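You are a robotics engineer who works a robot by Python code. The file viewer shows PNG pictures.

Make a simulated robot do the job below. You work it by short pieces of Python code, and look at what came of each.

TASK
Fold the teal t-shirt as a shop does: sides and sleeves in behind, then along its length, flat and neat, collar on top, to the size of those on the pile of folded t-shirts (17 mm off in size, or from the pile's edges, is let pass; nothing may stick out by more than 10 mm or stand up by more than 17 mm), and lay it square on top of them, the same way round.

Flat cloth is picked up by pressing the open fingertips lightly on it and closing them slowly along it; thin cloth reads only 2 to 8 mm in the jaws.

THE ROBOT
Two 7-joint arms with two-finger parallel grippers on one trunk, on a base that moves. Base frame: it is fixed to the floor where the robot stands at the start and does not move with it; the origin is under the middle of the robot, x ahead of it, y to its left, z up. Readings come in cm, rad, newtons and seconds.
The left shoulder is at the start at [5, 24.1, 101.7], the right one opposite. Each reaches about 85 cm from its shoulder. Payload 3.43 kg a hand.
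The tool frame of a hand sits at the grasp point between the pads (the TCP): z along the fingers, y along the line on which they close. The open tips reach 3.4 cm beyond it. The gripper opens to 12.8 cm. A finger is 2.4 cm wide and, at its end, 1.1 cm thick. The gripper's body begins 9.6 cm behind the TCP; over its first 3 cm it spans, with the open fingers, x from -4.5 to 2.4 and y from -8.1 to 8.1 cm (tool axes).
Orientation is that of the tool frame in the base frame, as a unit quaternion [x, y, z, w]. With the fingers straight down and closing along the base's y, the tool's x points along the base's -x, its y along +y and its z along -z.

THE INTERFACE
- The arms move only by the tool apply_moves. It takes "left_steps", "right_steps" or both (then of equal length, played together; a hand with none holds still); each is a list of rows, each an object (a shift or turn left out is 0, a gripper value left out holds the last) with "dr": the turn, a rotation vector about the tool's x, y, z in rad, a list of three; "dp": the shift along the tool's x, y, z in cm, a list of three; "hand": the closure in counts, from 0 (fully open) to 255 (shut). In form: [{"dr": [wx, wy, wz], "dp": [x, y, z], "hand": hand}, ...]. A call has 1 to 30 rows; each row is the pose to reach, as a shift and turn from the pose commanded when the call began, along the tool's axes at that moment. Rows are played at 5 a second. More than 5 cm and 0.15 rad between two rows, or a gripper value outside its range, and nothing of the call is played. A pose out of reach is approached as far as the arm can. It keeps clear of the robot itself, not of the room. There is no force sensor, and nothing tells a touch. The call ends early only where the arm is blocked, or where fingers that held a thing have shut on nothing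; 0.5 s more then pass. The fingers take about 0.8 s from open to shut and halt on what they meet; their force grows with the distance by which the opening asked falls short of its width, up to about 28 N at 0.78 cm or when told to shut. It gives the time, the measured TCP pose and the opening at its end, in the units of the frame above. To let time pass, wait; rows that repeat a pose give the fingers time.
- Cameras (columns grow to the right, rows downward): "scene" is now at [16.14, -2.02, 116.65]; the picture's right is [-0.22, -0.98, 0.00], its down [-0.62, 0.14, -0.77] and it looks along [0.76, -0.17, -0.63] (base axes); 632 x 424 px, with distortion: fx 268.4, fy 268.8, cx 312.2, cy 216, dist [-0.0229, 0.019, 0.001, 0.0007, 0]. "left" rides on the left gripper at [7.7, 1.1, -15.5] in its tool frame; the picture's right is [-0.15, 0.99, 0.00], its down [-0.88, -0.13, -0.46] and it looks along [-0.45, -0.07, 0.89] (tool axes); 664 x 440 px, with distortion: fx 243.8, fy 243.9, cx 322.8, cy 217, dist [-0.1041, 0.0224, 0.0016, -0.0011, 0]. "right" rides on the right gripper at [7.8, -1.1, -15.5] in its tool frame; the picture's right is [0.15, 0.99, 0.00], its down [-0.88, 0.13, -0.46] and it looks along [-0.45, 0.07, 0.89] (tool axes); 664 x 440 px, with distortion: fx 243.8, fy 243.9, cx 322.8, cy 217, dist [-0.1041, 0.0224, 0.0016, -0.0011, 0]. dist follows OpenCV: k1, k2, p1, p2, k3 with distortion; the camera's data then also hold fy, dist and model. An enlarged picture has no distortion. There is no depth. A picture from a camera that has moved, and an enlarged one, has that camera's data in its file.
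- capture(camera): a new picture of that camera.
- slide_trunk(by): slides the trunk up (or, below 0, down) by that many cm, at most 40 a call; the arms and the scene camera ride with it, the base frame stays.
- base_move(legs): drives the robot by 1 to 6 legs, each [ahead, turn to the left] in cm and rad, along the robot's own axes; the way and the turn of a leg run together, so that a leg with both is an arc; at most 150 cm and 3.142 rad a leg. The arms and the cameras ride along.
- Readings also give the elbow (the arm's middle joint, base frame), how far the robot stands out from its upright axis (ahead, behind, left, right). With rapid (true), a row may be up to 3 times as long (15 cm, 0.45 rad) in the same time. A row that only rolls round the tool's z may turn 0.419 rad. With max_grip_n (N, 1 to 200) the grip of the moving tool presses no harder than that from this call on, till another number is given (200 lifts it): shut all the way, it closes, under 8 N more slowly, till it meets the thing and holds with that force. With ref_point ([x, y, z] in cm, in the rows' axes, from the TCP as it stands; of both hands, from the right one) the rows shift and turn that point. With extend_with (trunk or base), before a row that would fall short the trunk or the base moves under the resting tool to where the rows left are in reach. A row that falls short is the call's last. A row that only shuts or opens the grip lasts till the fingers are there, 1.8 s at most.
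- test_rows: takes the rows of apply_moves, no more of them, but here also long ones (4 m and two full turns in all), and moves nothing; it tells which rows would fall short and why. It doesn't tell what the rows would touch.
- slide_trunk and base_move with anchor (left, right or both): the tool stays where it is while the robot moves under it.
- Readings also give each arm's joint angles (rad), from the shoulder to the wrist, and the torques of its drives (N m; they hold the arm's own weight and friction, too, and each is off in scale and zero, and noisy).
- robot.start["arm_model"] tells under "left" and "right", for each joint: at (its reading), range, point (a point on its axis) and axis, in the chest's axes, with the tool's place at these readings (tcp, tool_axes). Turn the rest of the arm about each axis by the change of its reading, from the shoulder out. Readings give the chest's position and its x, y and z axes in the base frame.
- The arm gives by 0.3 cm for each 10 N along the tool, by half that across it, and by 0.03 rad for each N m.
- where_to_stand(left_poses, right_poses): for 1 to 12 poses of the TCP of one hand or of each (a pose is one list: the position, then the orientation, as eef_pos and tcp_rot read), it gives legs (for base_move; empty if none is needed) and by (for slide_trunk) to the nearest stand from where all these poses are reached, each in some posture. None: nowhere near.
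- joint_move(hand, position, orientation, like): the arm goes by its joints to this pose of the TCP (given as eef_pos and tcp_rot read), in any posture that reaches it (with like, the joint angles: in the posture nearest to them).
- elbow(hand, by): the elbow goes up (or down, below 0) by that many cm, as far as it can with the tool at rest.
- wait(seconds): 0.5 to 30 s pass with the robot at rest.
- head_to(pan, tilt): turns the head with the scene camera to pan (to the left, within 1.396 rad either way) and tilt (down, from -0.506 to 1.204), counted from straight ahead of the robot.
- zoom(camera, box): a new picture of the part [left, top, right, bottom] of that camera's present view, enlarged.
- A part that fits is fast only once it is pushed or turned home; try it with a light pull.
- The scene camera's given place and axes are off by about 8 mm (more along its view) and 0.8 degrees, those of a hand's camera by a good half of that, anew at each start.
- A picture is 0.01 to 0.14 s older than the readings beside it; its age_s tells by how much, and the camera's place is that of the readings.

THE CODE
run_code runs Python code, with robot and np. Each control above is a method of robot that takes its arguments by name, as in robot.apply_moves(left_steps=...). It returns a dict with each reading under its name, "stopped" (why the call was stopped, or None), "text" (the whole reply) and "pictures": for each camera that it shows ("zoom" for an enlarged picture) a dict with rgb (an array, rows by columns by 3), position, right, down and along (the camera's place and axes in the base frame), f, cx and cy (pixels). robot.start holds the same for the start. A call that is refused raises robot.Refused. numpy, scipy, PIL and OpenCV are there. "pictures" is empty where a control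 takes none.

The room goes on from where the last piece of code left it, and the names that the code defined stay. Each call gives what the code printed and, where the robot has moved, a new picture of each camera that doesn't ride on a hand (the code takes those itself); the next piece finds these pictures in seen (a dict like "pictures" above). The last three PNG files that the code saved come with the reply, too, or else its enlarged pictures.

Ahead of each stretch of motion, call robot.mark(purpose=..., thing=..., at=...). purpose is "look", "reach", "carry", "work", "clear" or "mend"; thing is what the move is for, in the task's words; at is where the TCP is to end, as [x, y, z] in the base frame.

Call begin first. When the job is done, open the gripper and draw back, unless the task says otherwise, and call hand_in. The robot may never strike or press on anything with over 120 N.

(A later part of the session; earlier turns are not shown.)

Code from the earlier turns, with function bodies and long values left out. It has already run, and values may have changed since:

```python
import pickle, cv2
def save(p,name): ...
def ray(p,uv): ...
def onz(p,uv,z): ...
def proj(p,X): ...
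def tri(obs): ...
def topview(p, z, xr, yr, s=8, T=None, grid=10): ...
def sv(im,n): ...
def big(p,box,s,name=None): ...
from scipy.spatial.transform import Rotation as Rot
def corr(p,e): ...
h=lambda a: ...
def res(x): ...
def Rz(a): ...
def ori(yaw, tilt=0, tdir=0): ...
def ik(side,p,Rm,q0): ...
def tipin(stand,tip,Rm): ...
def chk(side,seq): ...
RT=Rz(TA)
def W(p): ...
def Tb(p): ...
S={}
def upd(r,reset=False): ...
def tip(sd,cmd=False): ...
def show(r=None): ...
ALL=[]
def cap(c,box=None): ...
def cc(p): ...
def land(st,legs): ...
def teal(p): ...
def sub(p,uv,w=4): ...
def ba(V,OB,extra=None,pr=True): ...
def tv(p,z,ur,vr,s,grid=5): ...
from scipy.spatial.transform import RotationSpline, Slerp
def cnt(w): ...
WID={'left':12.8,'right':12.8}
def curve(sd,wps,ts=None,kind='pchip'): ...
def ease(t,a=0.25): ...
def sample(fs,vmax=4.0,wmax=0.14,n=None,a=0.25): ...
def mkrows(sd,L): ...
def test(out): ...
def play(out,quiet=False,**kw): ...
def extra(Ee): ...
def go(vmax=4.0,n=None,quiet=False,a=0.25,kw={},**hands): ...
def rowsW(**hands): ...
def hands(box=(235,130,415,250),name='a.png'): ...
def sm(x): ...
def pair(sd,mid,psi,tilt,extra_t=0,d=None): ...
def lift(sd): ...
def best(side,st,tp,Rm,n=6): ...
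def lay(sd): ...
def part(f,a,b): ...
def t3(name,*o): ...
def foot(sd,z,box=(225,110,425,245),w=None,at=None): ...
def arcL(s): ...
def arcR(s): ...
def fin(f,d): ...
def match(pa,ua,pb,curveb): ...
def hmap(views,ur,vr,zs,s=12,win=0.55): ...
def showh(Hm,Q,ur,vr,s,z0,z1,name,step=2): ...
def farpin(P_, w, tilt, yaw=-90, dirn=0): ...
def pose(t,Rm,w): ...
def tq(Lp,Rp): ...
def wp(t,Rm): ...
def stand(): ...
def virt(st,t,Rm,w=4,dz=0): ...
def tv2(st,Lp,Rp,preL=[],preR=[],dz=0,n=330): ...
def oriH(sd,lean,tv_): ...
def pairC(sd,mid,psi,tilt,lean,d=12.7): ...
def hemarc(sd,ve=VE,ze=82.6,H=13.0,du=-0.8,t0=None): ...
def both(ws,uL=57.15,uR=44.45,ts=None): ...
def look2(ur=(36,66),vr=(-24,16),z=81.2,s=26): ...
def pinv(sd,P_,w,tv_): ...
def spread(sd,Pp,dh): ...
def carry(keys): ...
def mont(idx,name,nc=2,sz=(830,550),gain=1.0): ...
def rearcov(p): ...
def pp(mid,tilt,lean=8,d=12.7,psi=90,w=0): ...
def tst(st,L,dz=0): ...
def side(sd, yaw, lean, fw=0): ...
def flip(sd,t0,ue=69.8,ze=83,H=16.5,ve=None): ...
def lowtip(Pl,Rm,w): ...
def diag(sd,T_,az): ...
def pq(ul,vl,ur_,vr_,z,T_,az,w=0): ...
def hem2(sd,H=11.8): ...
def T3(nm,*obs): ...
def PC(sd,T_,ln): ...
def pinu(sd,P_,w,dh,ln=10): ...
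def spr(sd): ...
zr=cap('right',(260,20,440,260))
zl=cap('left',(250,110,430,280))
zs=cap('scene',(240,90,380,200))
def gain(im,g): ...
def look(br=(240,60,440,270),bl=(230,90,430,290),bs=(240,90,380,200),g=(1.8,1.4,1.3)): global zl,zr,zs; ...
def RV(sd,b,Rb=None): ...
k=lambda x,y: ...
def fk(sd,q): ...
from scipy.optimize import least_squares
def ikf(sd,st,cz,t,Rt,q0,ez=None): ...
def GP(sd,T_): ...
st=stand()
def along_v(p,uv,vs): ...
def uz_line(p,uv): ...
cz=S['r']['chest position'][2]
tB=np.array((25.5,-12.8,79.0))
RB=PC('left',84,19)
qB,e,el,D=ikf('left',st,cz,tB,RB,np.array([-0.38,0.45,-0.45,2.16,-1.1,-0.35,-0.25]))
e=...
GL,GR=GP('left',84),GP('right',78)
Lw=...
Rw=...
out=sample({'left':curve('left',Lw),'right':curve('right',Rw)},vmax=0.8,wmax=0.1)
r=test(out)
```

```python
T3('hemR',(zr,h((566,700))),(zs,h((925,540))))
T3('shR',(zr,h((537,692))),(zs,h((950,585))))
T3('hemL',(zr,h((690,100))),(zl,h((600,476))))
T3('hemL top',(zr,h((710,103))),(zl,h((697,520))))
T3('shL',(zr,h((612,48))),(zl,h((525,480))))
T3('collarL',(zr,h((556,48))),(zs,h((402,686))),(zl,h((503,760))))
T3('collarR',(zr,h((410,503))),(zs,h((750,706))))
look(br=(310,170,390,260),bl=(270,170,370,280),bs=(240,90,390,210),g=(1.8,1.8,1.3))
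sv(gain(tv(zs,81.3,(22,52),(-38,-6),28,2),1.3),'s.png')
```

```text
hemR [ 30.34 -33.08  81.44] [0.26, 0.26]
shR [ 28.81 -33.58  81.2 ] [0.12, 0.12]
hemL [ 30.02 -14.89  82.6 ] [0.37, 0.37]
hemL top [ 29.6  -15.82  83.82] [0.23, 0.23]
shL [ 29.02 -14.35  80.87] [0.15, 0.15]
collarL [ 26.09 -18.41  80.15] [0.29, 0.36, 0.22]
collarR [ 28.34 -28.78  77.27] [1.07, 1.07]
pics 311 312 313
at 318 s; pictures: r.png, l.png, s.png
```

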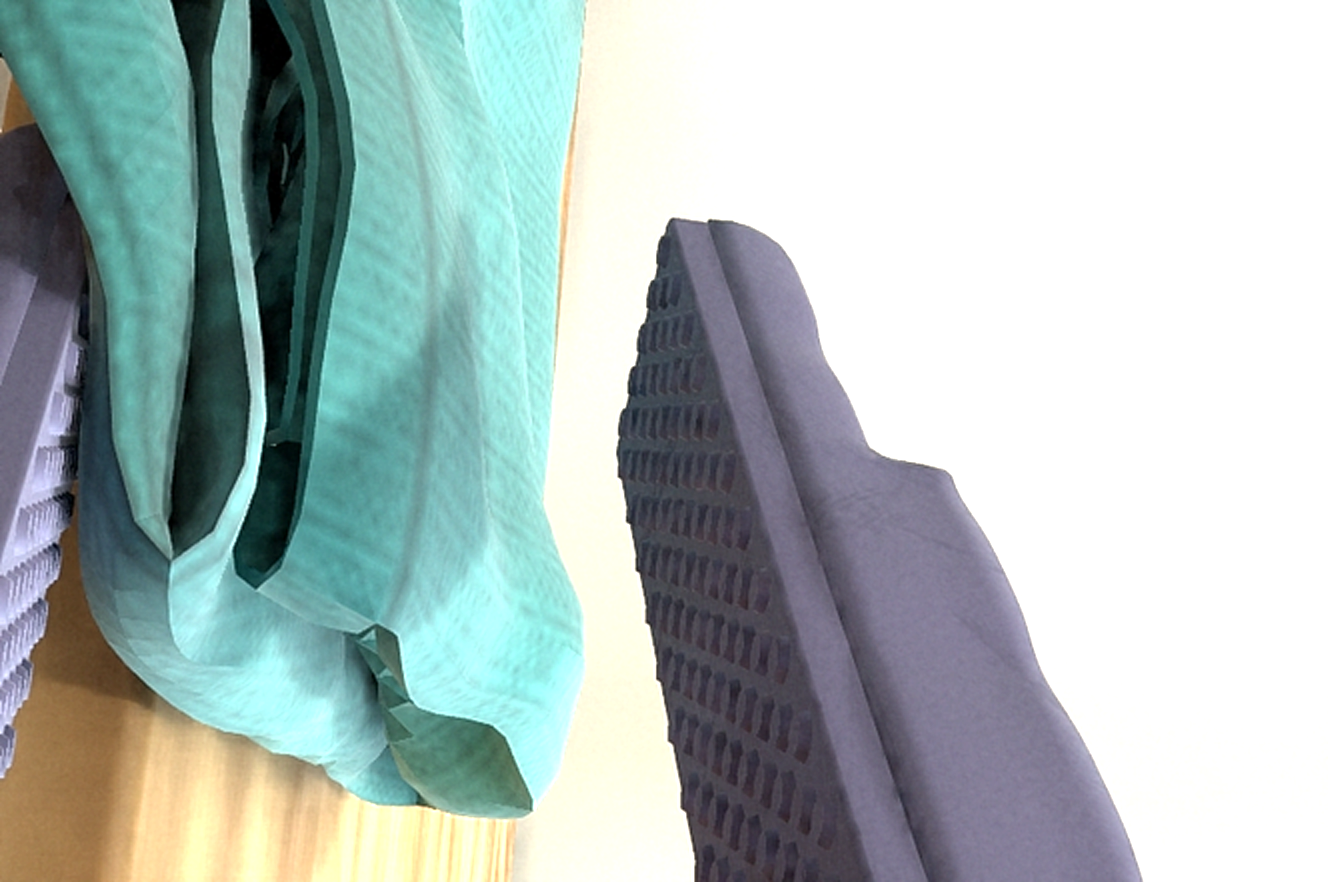

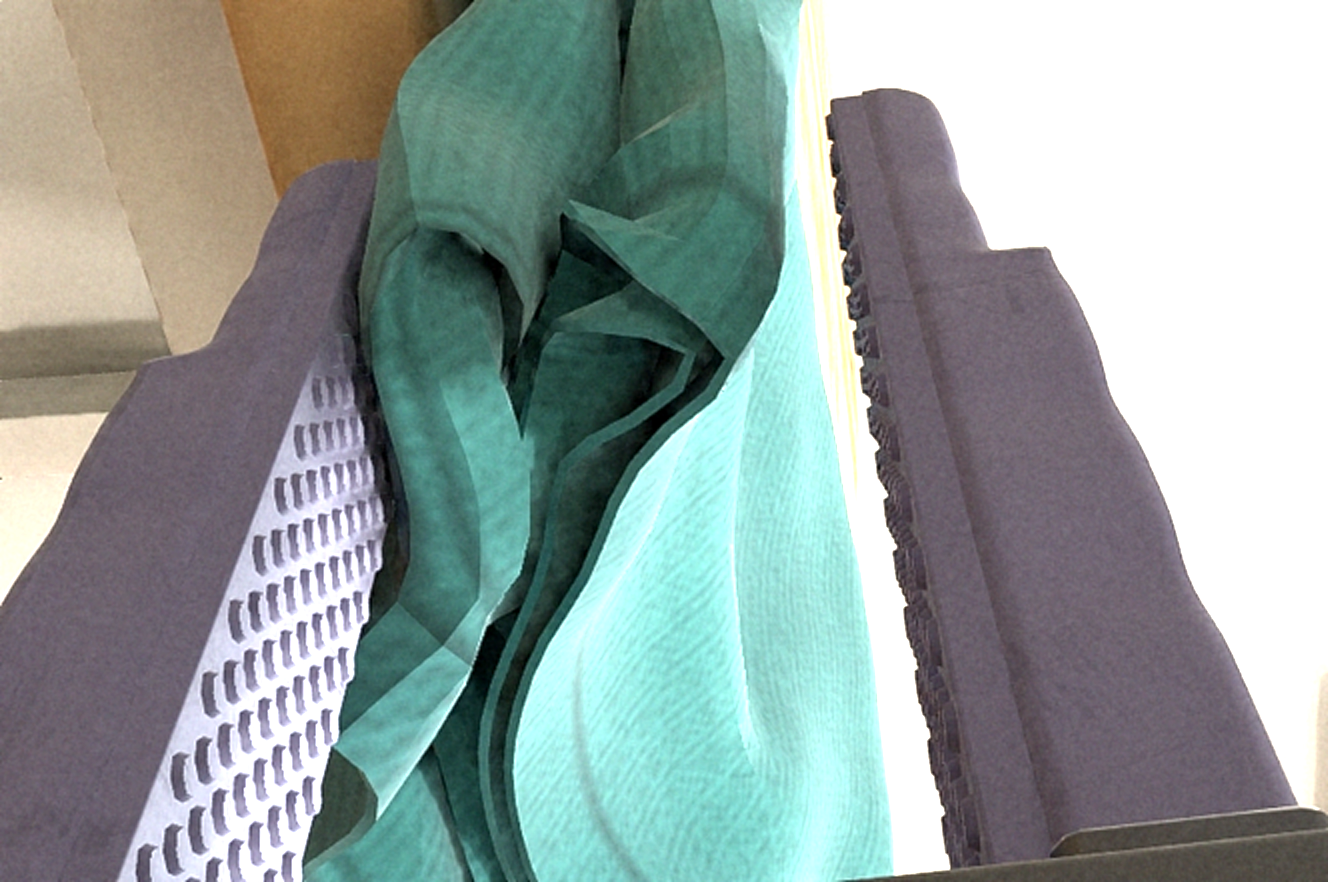

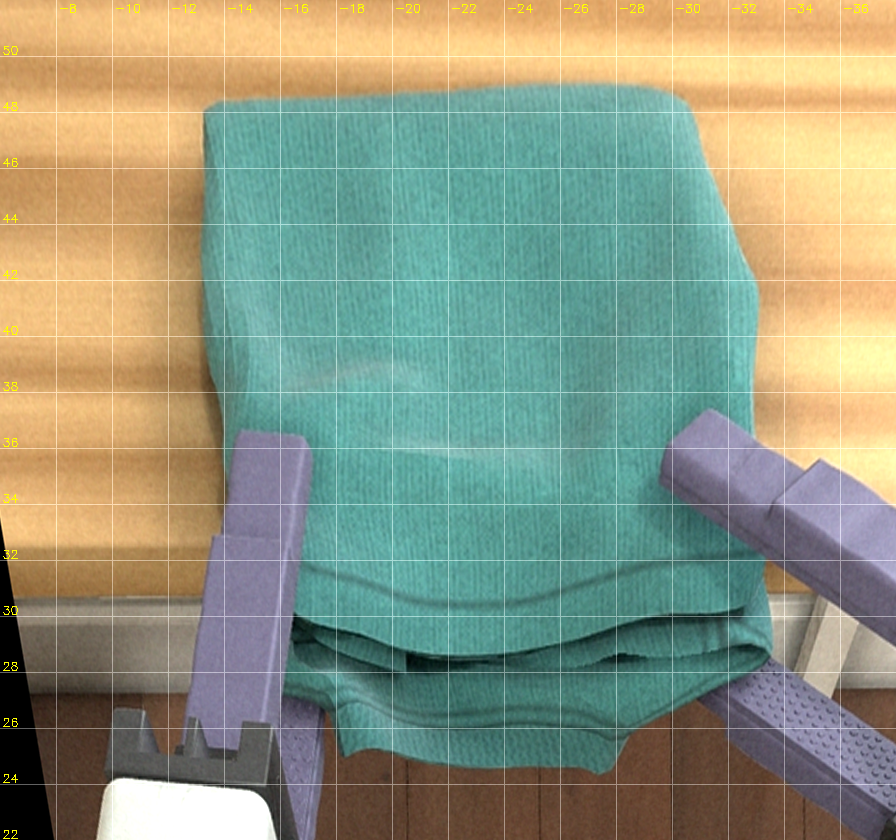

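```python
Lw=[((32.1,-16.5,81.5),GL,2.6),((32.05,-16.5,81.0),GL,1.0),((32.05,-16.5,80.9),GL,0)]
Rw=[((32.25,-29.9,81.3),GR,2.6),((32.15,-29.9,80.8),GR,1.0),((32.15,-29.9,80.7),GR,0)]
out=sample({'left':curve('left',Lw),'right':curve('right',Rw)},n=9,a=0)
for sd in out:out[sd]+= [out[sd][-1]]*2
play(out);look(br=(200,40,470,280),bl=(190,80,460,300),bs=(240,90,390,210),g=(1.6,1.5,1.3))
```

```text
t 320.8 stopped None stand [-19.27 -23.08] -0.3 chest z 110.89 out [53.0, 28.0, 36.0, 51.0]
  left tip [ 32.07 -16.47  80.94] cmd [ 32.05 -16.5   80.9 ] w 0.84 elb [-16.91   6.22  80.4 ] q [-0.14  0.21 -0.69  1.99 -1.09 -0.69 -0.42] tq [ 4.15 -1.65  0.42  6.14 -0.64  0.51 -0.06]
  right tip [ 32.17 -29.88  80.7 ] cmd [ 32.15 -29.9   80.7 ] w 0.78 elb [-10.8  -66.17  86.6 ] q [ 0.09  0.69 -0.56  1.88 -1.43  0.26 -2.52] tq [ 5.73  2.04  3.66  4.67  0.28 -0.26 -0.01]
pics 314 315 316
at 321 s; pictures: scene, r.png, l.png, s.png
```

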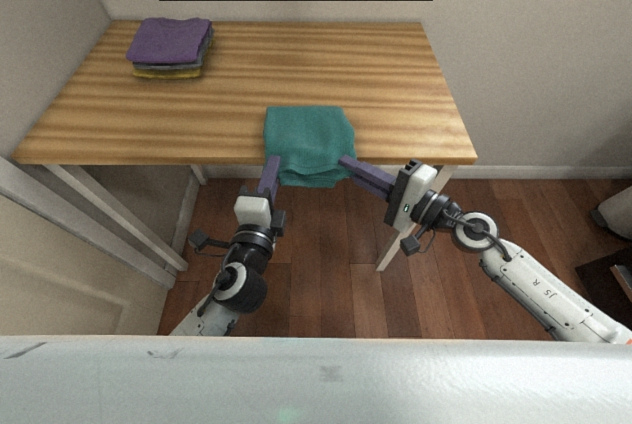

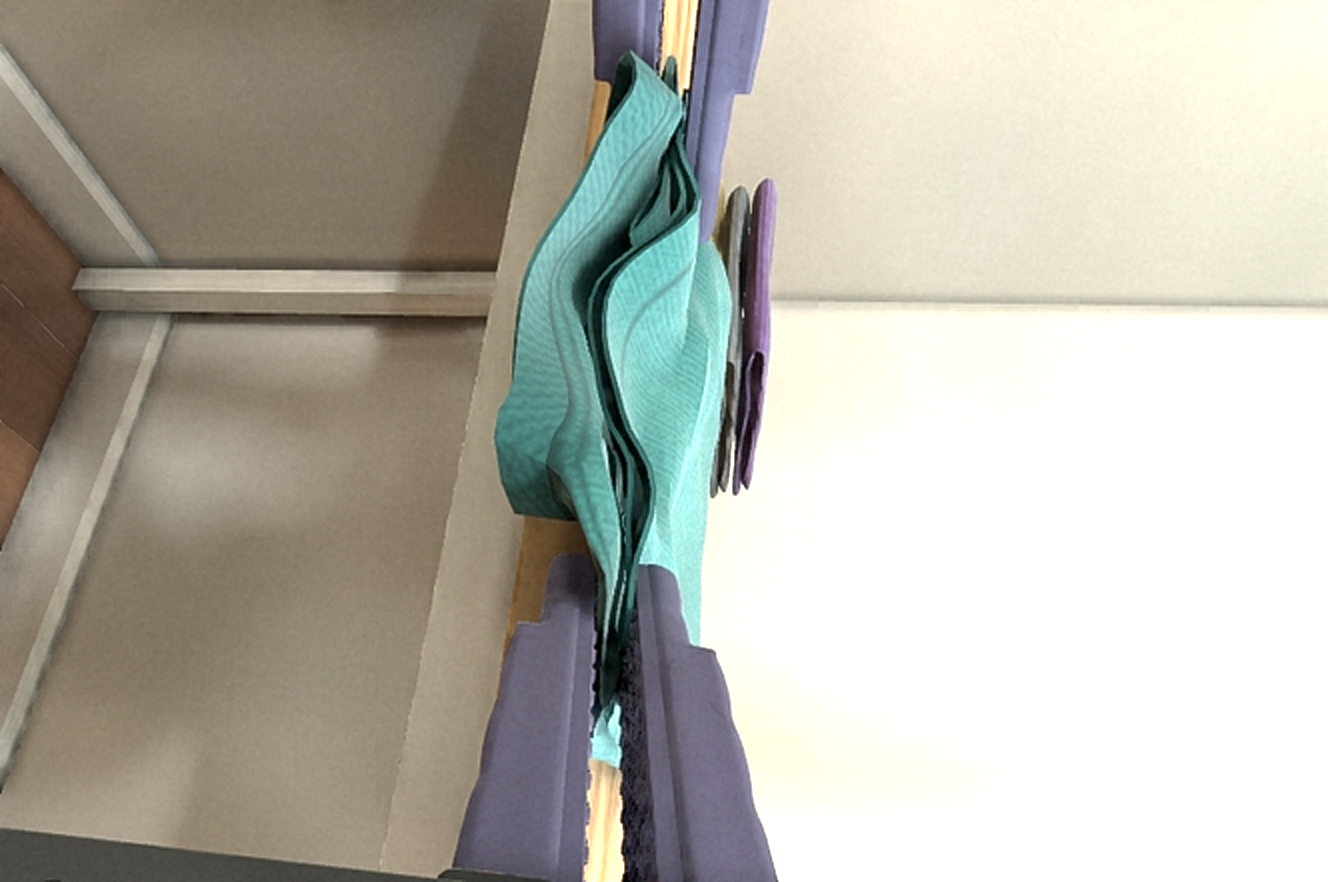

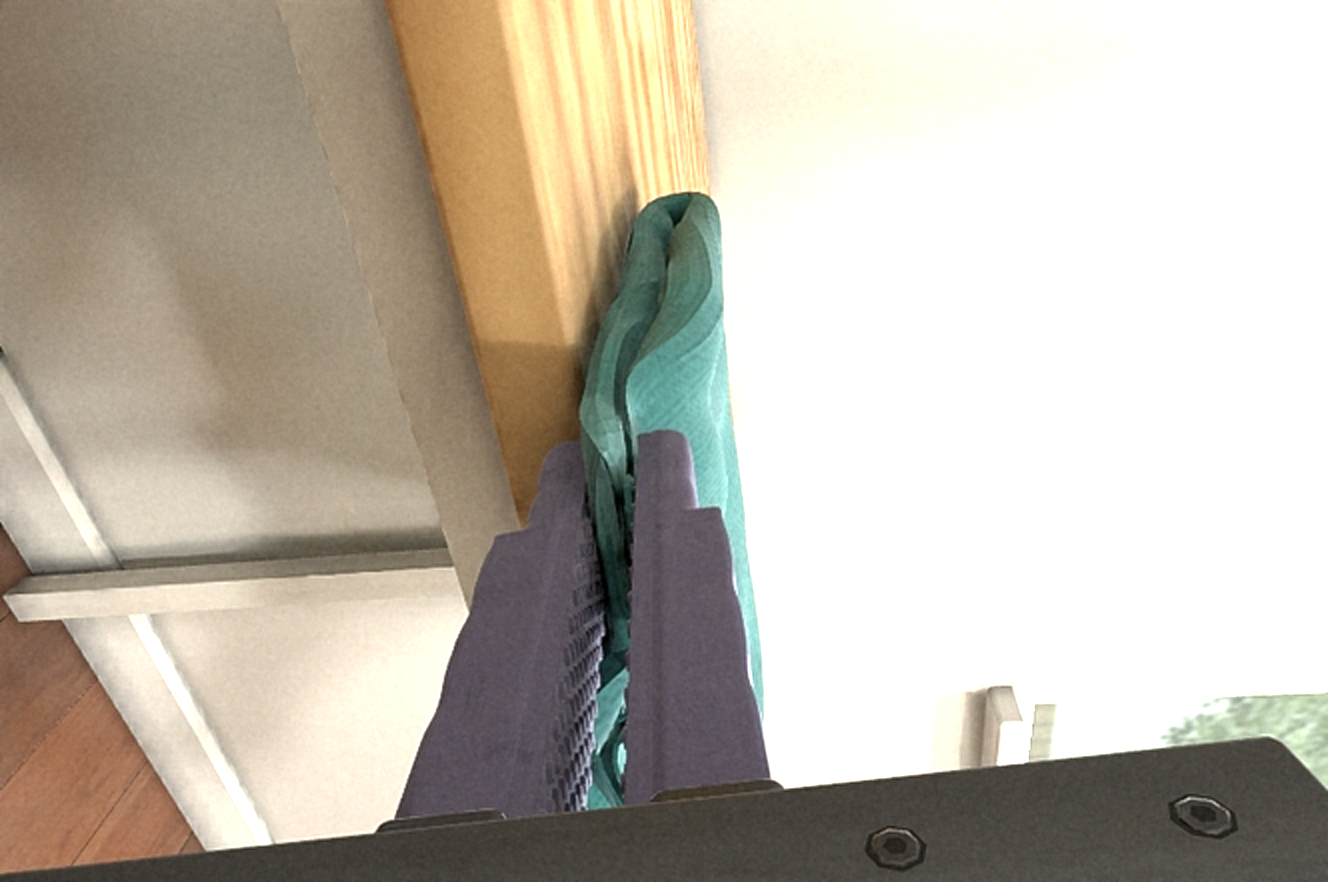

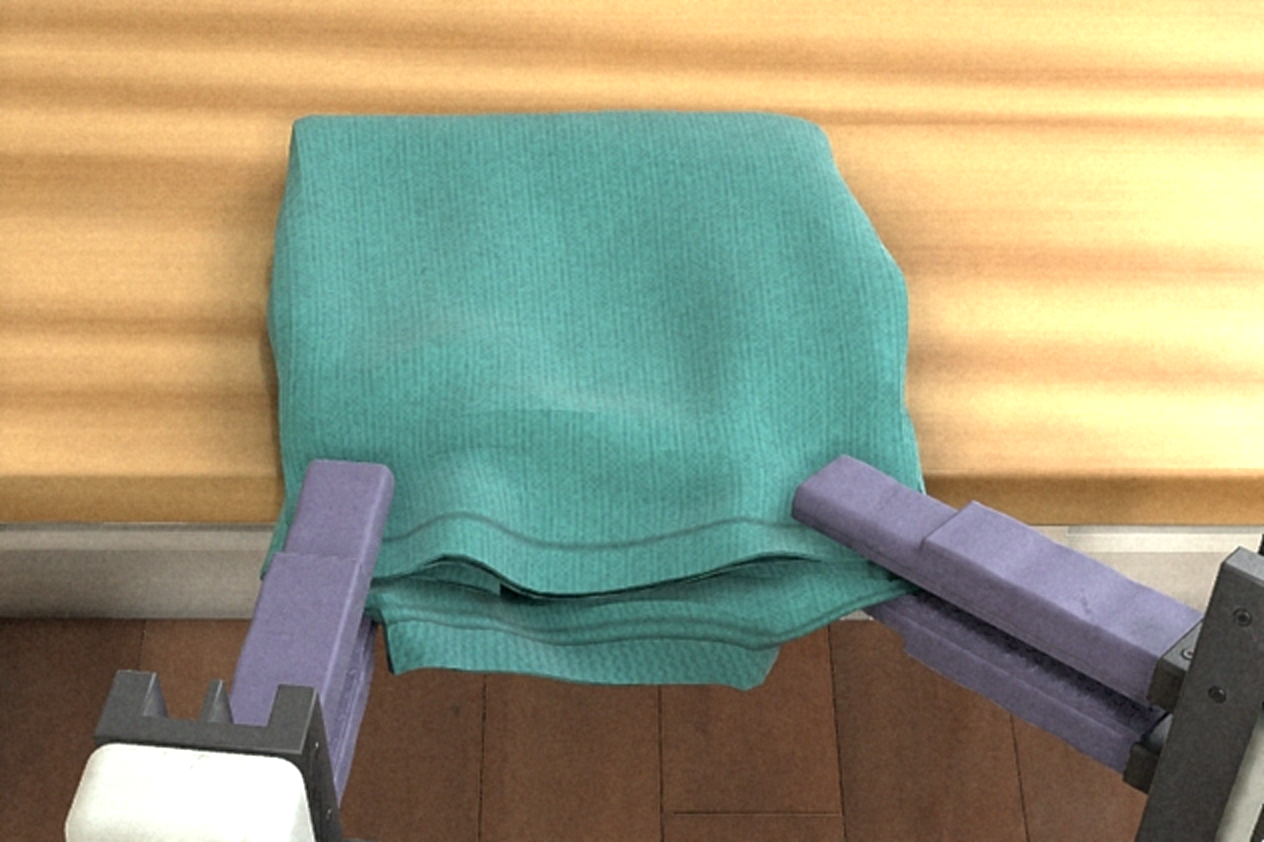

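```python
keys=[(32.8,85.5,-0.2,67,64),(34.8,91,-0.8,44,43),(37.2,96.3,-1.8,20,20),(38,100.5,-3,7,7)]
Lw=[((u,-16.45+dv,z+0.1),GP('left',a),0) for u,z,dv,a,b in keys]
Rw=[((u,-29.95+dv,z-0.1),GP('right',b),0) for u,z,dv,a,b in keys]
out=sample({'left':curve('left',Lw),'right':curve('right',Rw)},vmax=2.0,wmax=0.085)
r=test(out)
if 'every row' in r['text']:
    robot.mark(purpose='carry',thing='teal t-shirt',at=list(W((37.5,-26,103.5))))
    play(out);look(br=(140,20,560,330),bl=(130,60,530,330),bs=(230,0,440,170),g=(1.4,1.3,1.4))
```

```text
TEST 27 rows: every row is in reach
t 328.7 stopped None stand [-19.27 -23.08] -0.3 chest z 110.92 out [63.0, 28.0, 35.0, 46.0]
  left tip [ 38.04 -19.45 100.63] cmd [ 38.   -19.45 100.6 ] w 0.84 elb [ 15.72   4.91 118.3 ] q [ 1.8   0.19 -1.4   1.07  1.64 -1.71 -0.67] tq [15.14  1.52  6.15 -0.19 -0.06  0.12  0.01]
  right tip [ 38.05 -32.92 100.32] cmd [ 38.   -32.95 100.4 ] w 0.78 elb [ 11.57 -62.2  103.1 ] q [ 1.22  0.54 -0.65  1.29 -1.45  1.6  -0.98] tq [14.32 -0.07  5.13  2.62  0.7  -0.51  0.07]
pics 317 318 319
at 329 s; pictures: scene, r.png, l.png, s.png
```

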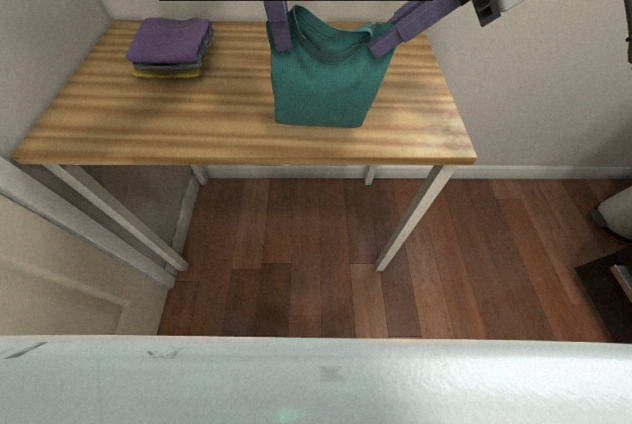

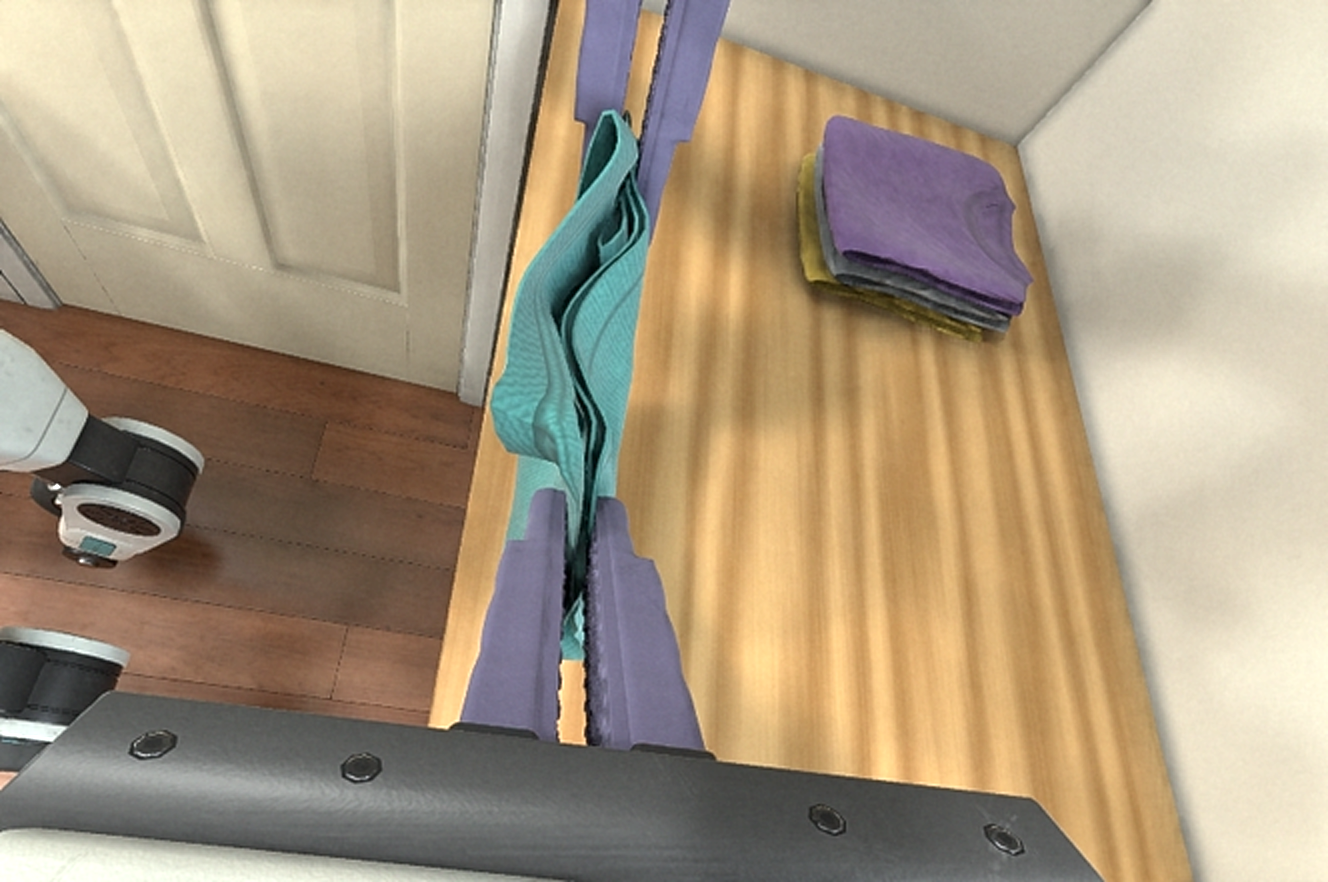

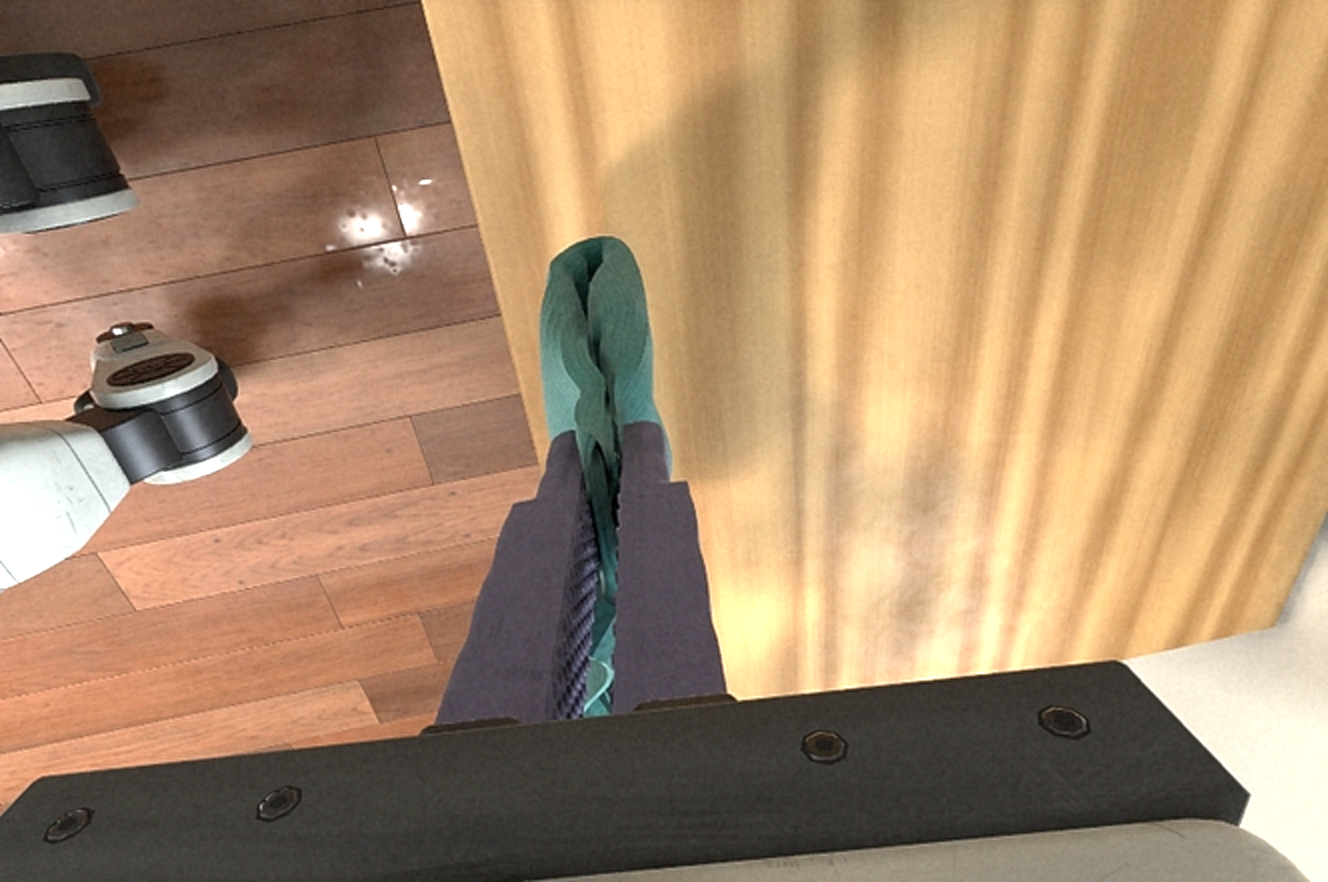

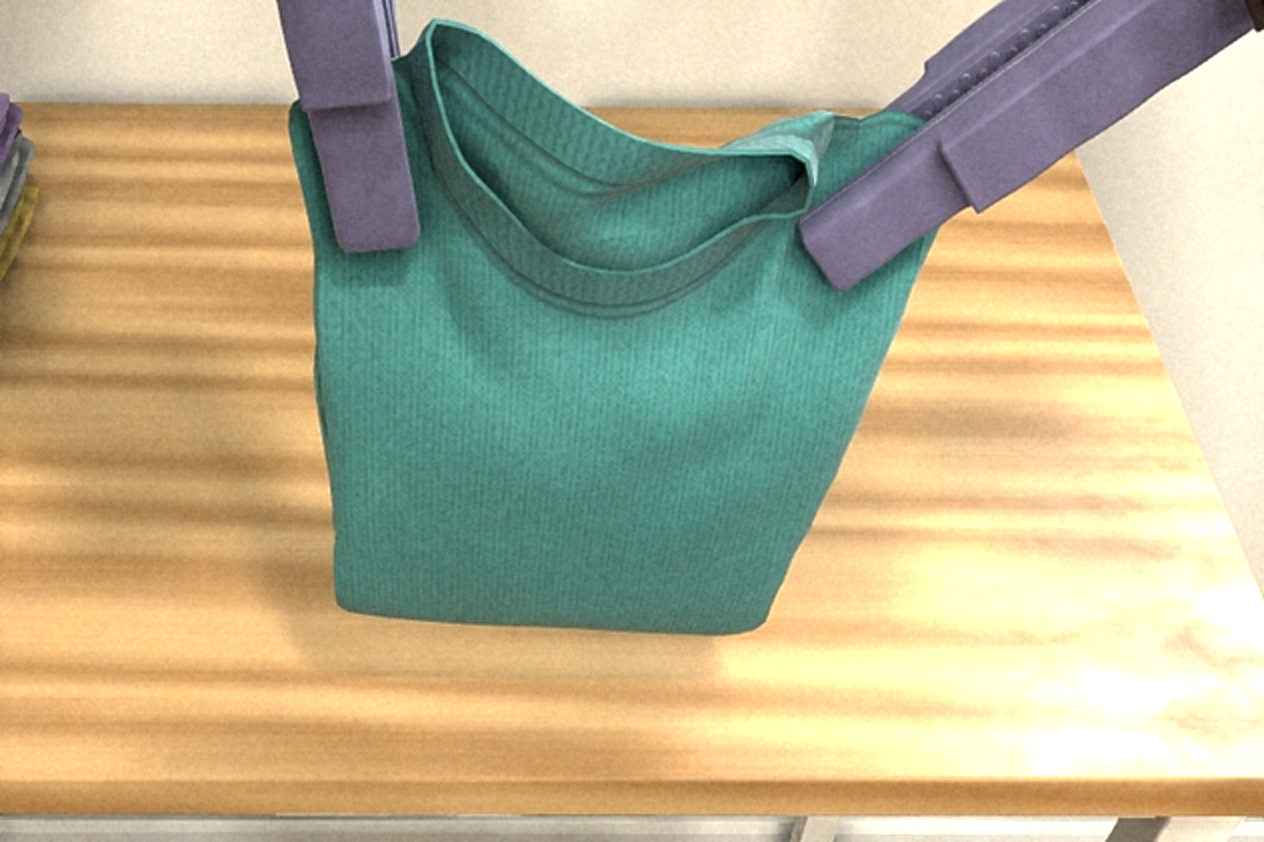

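```python
def fv(p,u0,vr,zr_,s=30,step=2):
    vv,zz=np.meshgrid(vr[1]-np.arange(int((vr[1]-vr[0])*s))/s,zr_[1]-np.arange(int((zr_[1]-zr_[0])*s))/s)
    X=np.stack([np.full(vv.size,u0),vv.ravel(),zz.ravel()],1)@RT.T
    uv=proj(cc(p),X).reshape(*vv.shape,2).astype(np.float32);im=cv2.remap(p['rgb'],uv[...,0],uv[...,1],cv2.INTER_CUBIC);ov=im.copy()
    for v in np.arange(np.ceil(vr[0]/step)*step,vr[1],step):
        x=int((vr[1]-v)*s);cv2.line(ov,(x,0),(x,im.shape[0]),(255,255,255),1);cv2.putText(im,'%g'%v,(x+2,12),0,0.45,(255,255,0),1)
    for z in np.arange(np.ceil(zr_[0]/step)*step,zr_[1],step):
        y=int((zr_[1]-z)*s);cv2.line(ov,(0,y),(im.shape[1],y),(255,255,255),1);cv2.putText(im,'%g'%z,(2,y-2),0,0.45,(255,255,0),1)
    return cv2.addWeighted(im,0.75,ov,0.25,0)
sv(gain(fv(zs,37.8,(-40,-13),(80,110),32),1.4),'s.png')
T3('crestL',(zs,h((342,608))),(zl,h((590,238))))
T3('crestR',(zs,h((764,626))),(zr,h((570,658))))
T3('collarL',(zs,h((437,20))),(zr,h((610,112))))
T3('collarR',(zs,h((805,160))),(zr,h((503,445))))
```

```text
crestL [ 39.37 -16.47  84.35] [0.01, 0.01]
crestR [ 41.81 -34.03  82.04] [0.86, 0.86]
collarL [ 36.57 -21.56 106.22] [0.05, 0.05]
collarR [ 35.31 -32.02 103.26] [0.32, 0.32]
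at 329 s; pictures: s.png
```

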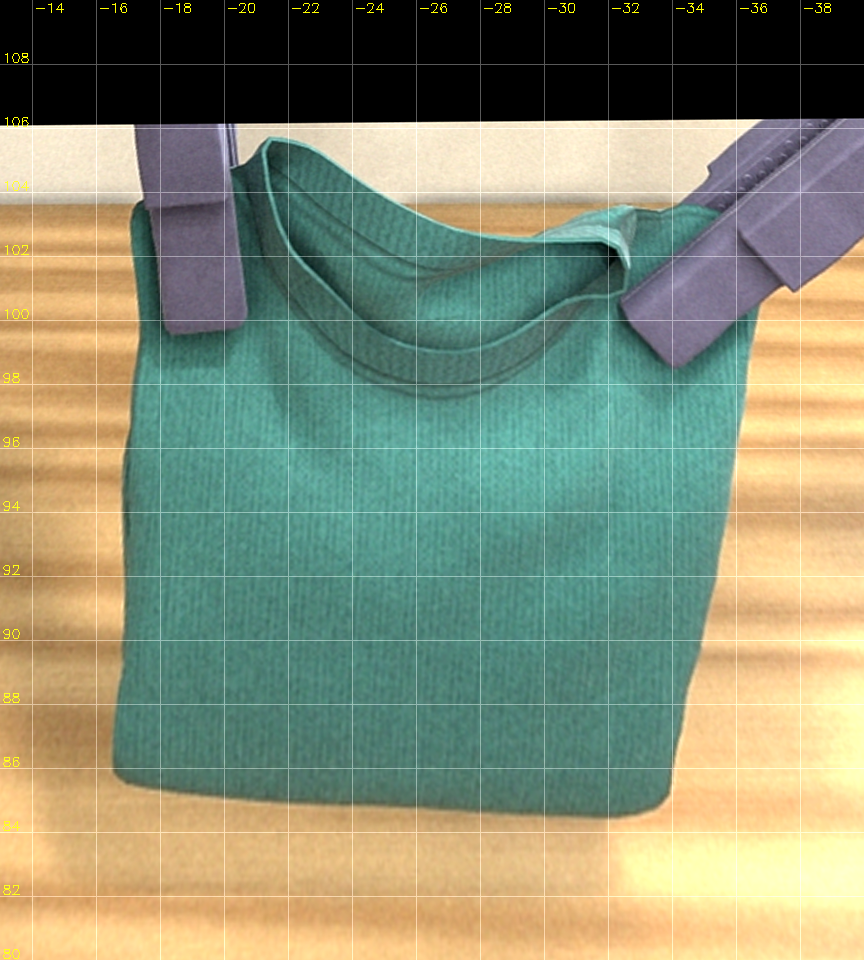

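```python
def simlegs(st,legs,n=8):
    u,v,hd=st[0],st[1],np.radians(st[2]);P=[]
    for l,a in legs:
        for i in range(n):
            hd+=a/n/2;u+=l/n*np.cos(hd);v+=l/n*np.sin(hd);hd+=a/n/2;P.append((u,v,hd))
    return np.array(P)
st=stand();A=(0.4,-13.3,6.5)
def mk(x):return [[4,x[0]],[x[1],0],[4,np.radians(A[2]-st[2])-x[0]]]
s=least_squares(lambda x:simlegs(st,mk(x))[-1,:2]-A[:2],[0.5,14]);legs=mk(s.x);print(np.round(legs,3),s.fun)
P=simlegs(st,legs)
def ride(p):
    rel=Rz(-np.radians(st[2]))[:2,:2]@(np.array(p[:2])-st[:2]);return np.array([[u,v]+Rz(hd)[:2,:2]@rel for u,v,hd in P])
for nm,p in(('elbow',Tb(S['r']['left_elbow'])),('cam',Tb(zl['position'])),('packet L',(39.5,-16.5))):
    X=ride(p);print(nm,'max v',X[X[:,1].argmax()].round(1),'end',X[-1].round(1))
robot.mark(purpose='carry',thing='teal t-shirt',at=list(W((57,-10,103.5))))
r=robot.base_move(legs=[[float(a),float(b)] for a,b in legs]);upd(r,True);WID['left']=WID['right']=0;show()
```

```text
[[ 4.    0.55]
 [14.21  0.  ]
 [ 4.   -0.44]] [-0. -0.]
elbow max v [11.7 27.6] end [31.8 18.6]
cam max v [37.5 26.4] end [54.7  6.6]
packet L max v [43.2 21.9] end [58.   0.2]
t 333.2 stopped None stand [  0.07 -13.24] 6.0 chest z 110.92 out [63.0, 28.0, 35.0, 46.0]
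  left tip [ 56.77  -3.56 100.58] cmd [ 56.77  -3.56 100.58] w 0.81 elb [ 31.9   18.19 118.2 ] q [ 1.8   0.19 -1.39  1.07  1.63 -1.71 -0.67] tq [15.51  0.29  6.05 -0.38 -0.06  0.16 -0.04]
  right tip [ 58.2  -16.99 100.36] cmd [ 58.2  -16.99 100.36] w 0.78 elb [ 35.11 -48.96 103.1 ] q [ 1.22  0.54 -0.65  1.29 -1.45  1.61 -0.98] tq [14.77  0.13  5.38  2.64  0.63 -0.56  0.03]
at 333 s; pictures: scene
```

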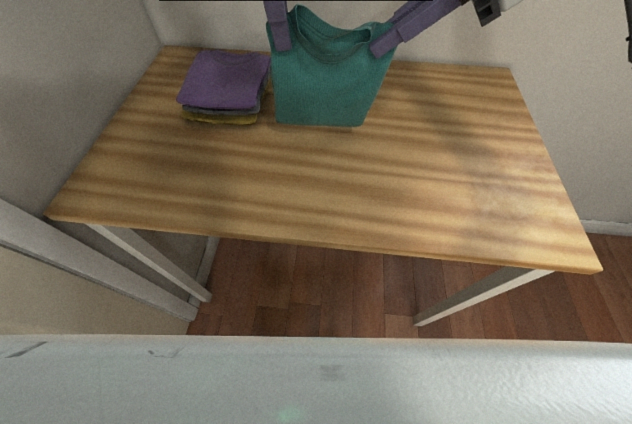

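```python
zp=cap('scene',(165,35,290,135));zq=cap('left');zq2=cap('right')
sv(gain(np.hstack([tv(zp,85.3,(56,88),(0,28),26,2),tv(ALL[4],85.3,(56,88),(0,28),26,2)]),1.4),'s.png')
mont([len(ALL)-2,len(ALL)-1],'r.png',gain=1.3)
LN={'left':10,'right':44}
def pairP(u,z,T_,v=14.5,du=0,d=13.5):
    return {'left':((u+du/2,v+d/2,z),GP('left',T_),0),'right':((u-du/2,v-d/2,z+0.7),GP('right',T_),0)}
B=(15.6,-11.9,5.0);st=stand()
def toA(t,Rm,w):
    Qz=Rz(np.radians(st[2]-B[2]));return Qz@(np.array(t)-[B[0],B[1],0])+[st[0],st[1],0],Qz@Rm,w
print(simlegs(st,[[15.6,np.radians(-1.0)]])[-1])
PA={sd:toA(*x) for sd,x in pairP(69.3,97.2,-8).items()};print({sd:x[0].round(1) for sd,x in PA.items()})
for sd in PA:
    q=np.array(S['r'][sd+'_joint angles'])
    for st2,x in((st,PA[sd]),(B,pairP(73.5,94,-4)[sd]),(B,pairP(75.9,90,1)[sd]),(B,pairP(76.3,88,2)[sd]),(B,pairP(84,88.3,25)[sd])):
        q,e,el,D=ikf(sd,st2,110.9,x[0],x[1],q);print(sd,np.round(x[0],1),q.round(2),round(e,2),el.round(1),round(D,1))
```

```text
[ 15.6  -11.75   0.09]
{'left': array([53.2, 20.8, 97.2]), 'right': array([53.4,  7.3, 97.9])}
left [53.2 20.8 97.2] [ 1.72  0.55 -1.39  0.82  1.7  -1.95 -1.31] 0.0 [ 28.   28.5 115.5] 57.5
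left [73.5 21.2 94. ] [ 1.69  0.45 -1.41  0.63  1.65 -1.83 -1.43] 0.0 [ 45.9  26.7 114.6] 59.2
left [75.9 21.2 90. ] [ 1.62  0.48 -1.41  0.69  1.63 -1.68 -1.43] 0.0 [ 45.7  27.5 112.5] 58.8
left [76.3 21.2 88. ] [ 1.58  0.49 -1.41  0.71  1.62 -1.62 -1.43] 0.0 [ 45.5  27.8 111.5] 58.6
left [84.  21.2 88.3] [ 1.5   0.62 -1.36  0.96  1.5  -1.21 -1.38] 0.0 [ 43.3  31.2 109.5] 55.9
right [53.4  7.3 97.9] [ 1.35 -0.   -0.86  1.   -1.63  1.45 -0.55] 0.0 [ 37.8 -31.9 105.5] 55.4
right [73.5  7.8 94.7] [ 1.36 -0.05 -0.88  0.8  -1.66  1.38 -0.75] 0.0 [ 52.8 -29.7 105.8] 57.7
right [75.9  7.8 90.7] [ 1.32 -0.06 -0.9   0.75 -1.7   1.28 -0.87] 0.0 [ 52.4 -29.3 104.4] 58.3
right [76.3  7.8 88.7] [ 1.29 -0.07 -0.91  0.73 -1.71  1.24 -0.91] 0.0 [ 52.2 -29.3 103.5] 58.4
right [84.   7.8 89. ] [ 1.28 -0.06 -0.95  0.7  -1.83  0.96 -1.14] 0.0 [ 52.1 -29.3 103.2] 58.6
at 335 s; pictures: s.png, r.png
```

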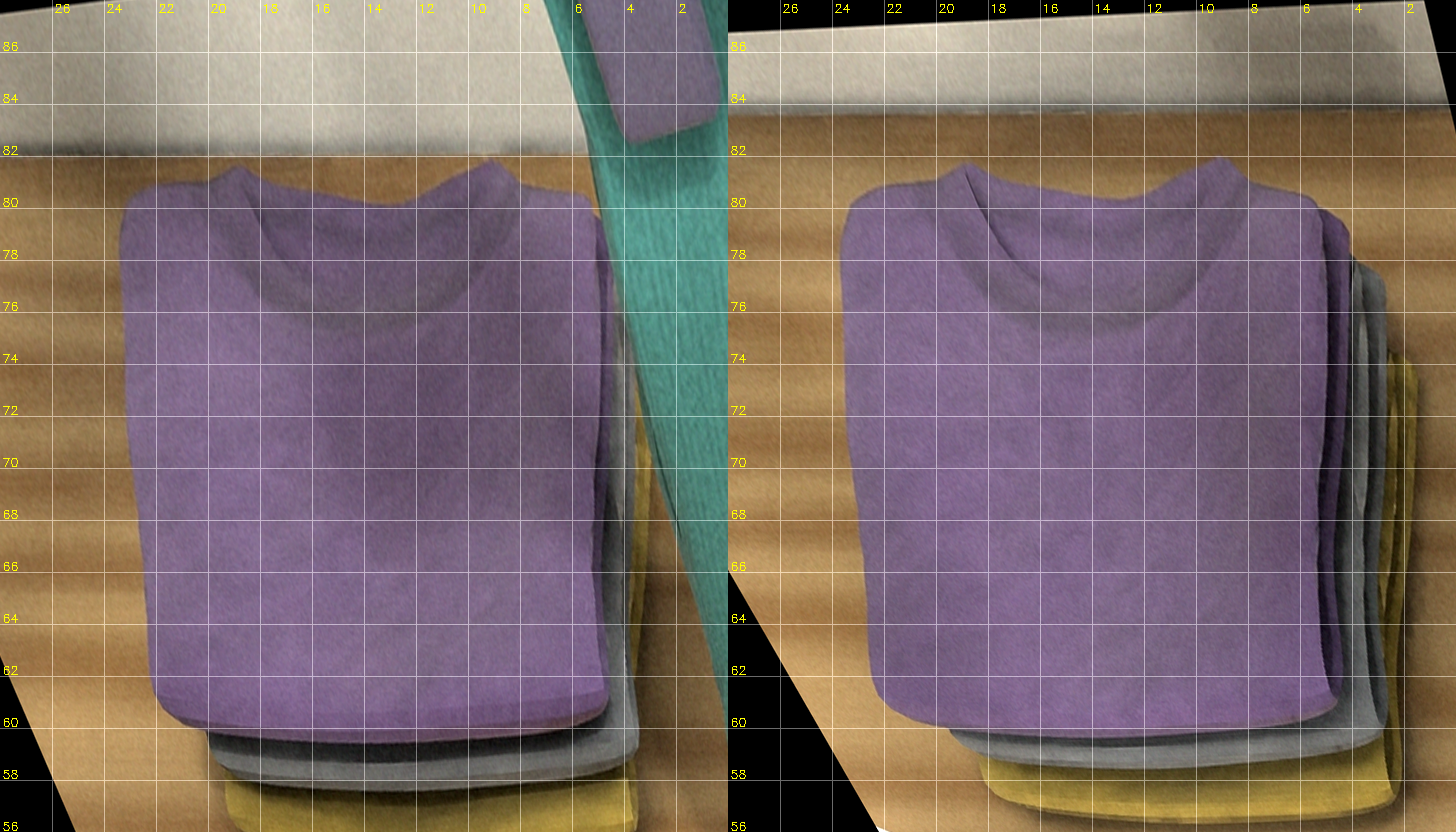

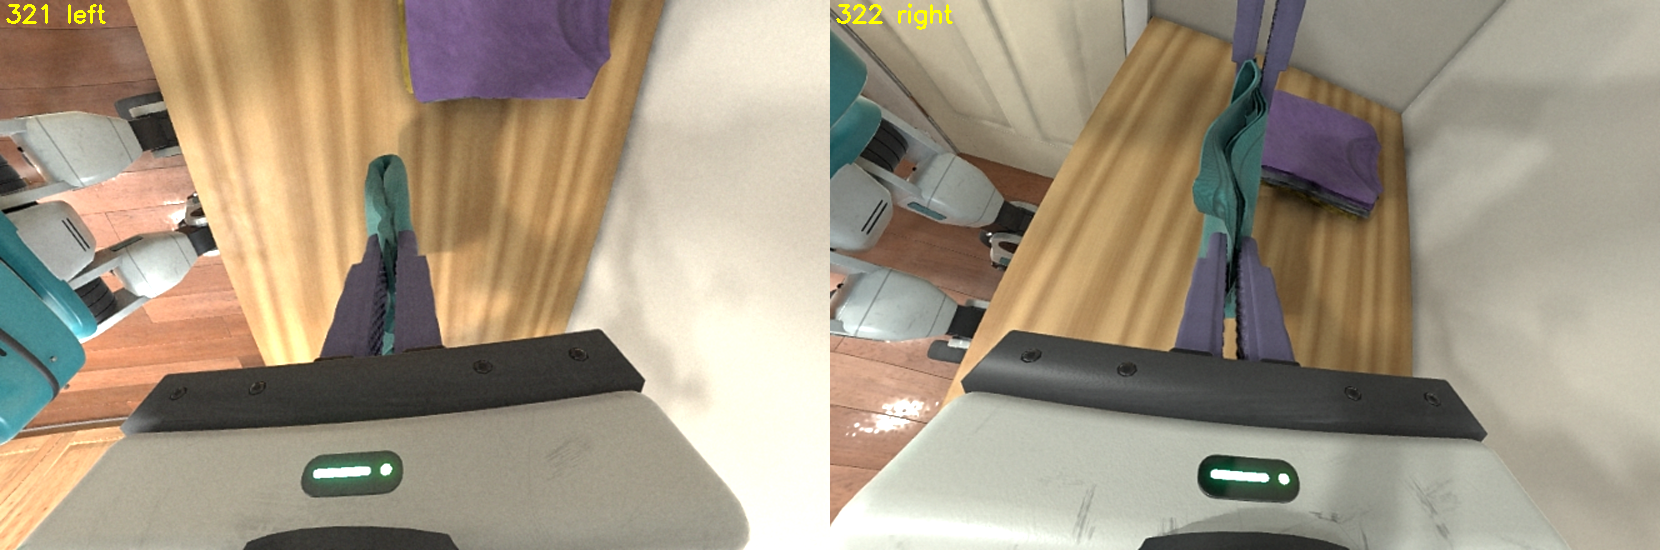

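```python
LN={'left':10.5,'right':43.5}
def pairP(u,z,T_,v=14.7,du=0,d=13.5):
    return {'left':((u+du/2,v+d/2,z),GP('left',T_),0),'right':((u-du/2,v-d/2,z+0.8),GP('right',T_),0)}
B=(15.6,-11.75,5.0)
PA={sd:toA(*x) for sd,x in pairP(69.3,97.2,-8).items()}
fs={}
for sd in PA:
    t0=tip(sd,1);t1=PA[sd][0];mid=(t0+t1)/2+[-0.3,0,0.8]
    Rm=Slerp([0,1],Rot.from_matrix([S['c'+sd][1],PA[sd][1]]))(0.5).as_matrix()
    fs[sd]=curve(sd,[(mid,Rm,0),PA[sd]])
out=sample(fs,vmax=2.0,a=0.35)
r=test(out)
if 'every row' in r['text']:
    robot.mark(purpose='carry',thing='teal t-shirt',at=list(W((53.8,14.2,100.5))))
    play(out);look(br=(140,20,560,330),bl=(130,60,530,330),bs=(130,0,340,170),g=(1.4,1.3,1.4))
```

```text
TEST 20 rows: every row is in reach
t 339.0 stopped None stand [  0.08 -13.24] 6.0 chest z 110.95 out [66.0, 28.0, 45.0, 30.0]
  left tip [53.2  20.91 97.21] cmd [53.19 20.87 97.2 ] w 0.81 elb [ 28.07  28.46 115.1 ] q [ 1.71  0.55 -1.35  0.82  1.67 -1.96 -1.31] tq [15.88 -0.8   4.84  0.81  0.16 -0.23 -0.01]
  right tip [53.48  7.38 97.98] cmd [53.42  7.37 98.  ] w 0.78 elb [ 37.87 -32.01 106.2 ] q [ 1.38 -0.   -0.9   0.99 -1.6   1.43 -0.55] tq [16.04 -2.39  4.88  2.8   0.55 -0.58  0.04]
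pics 323 324 325
at 339 s; pictures: scene, r.png, l.png, s.png
```

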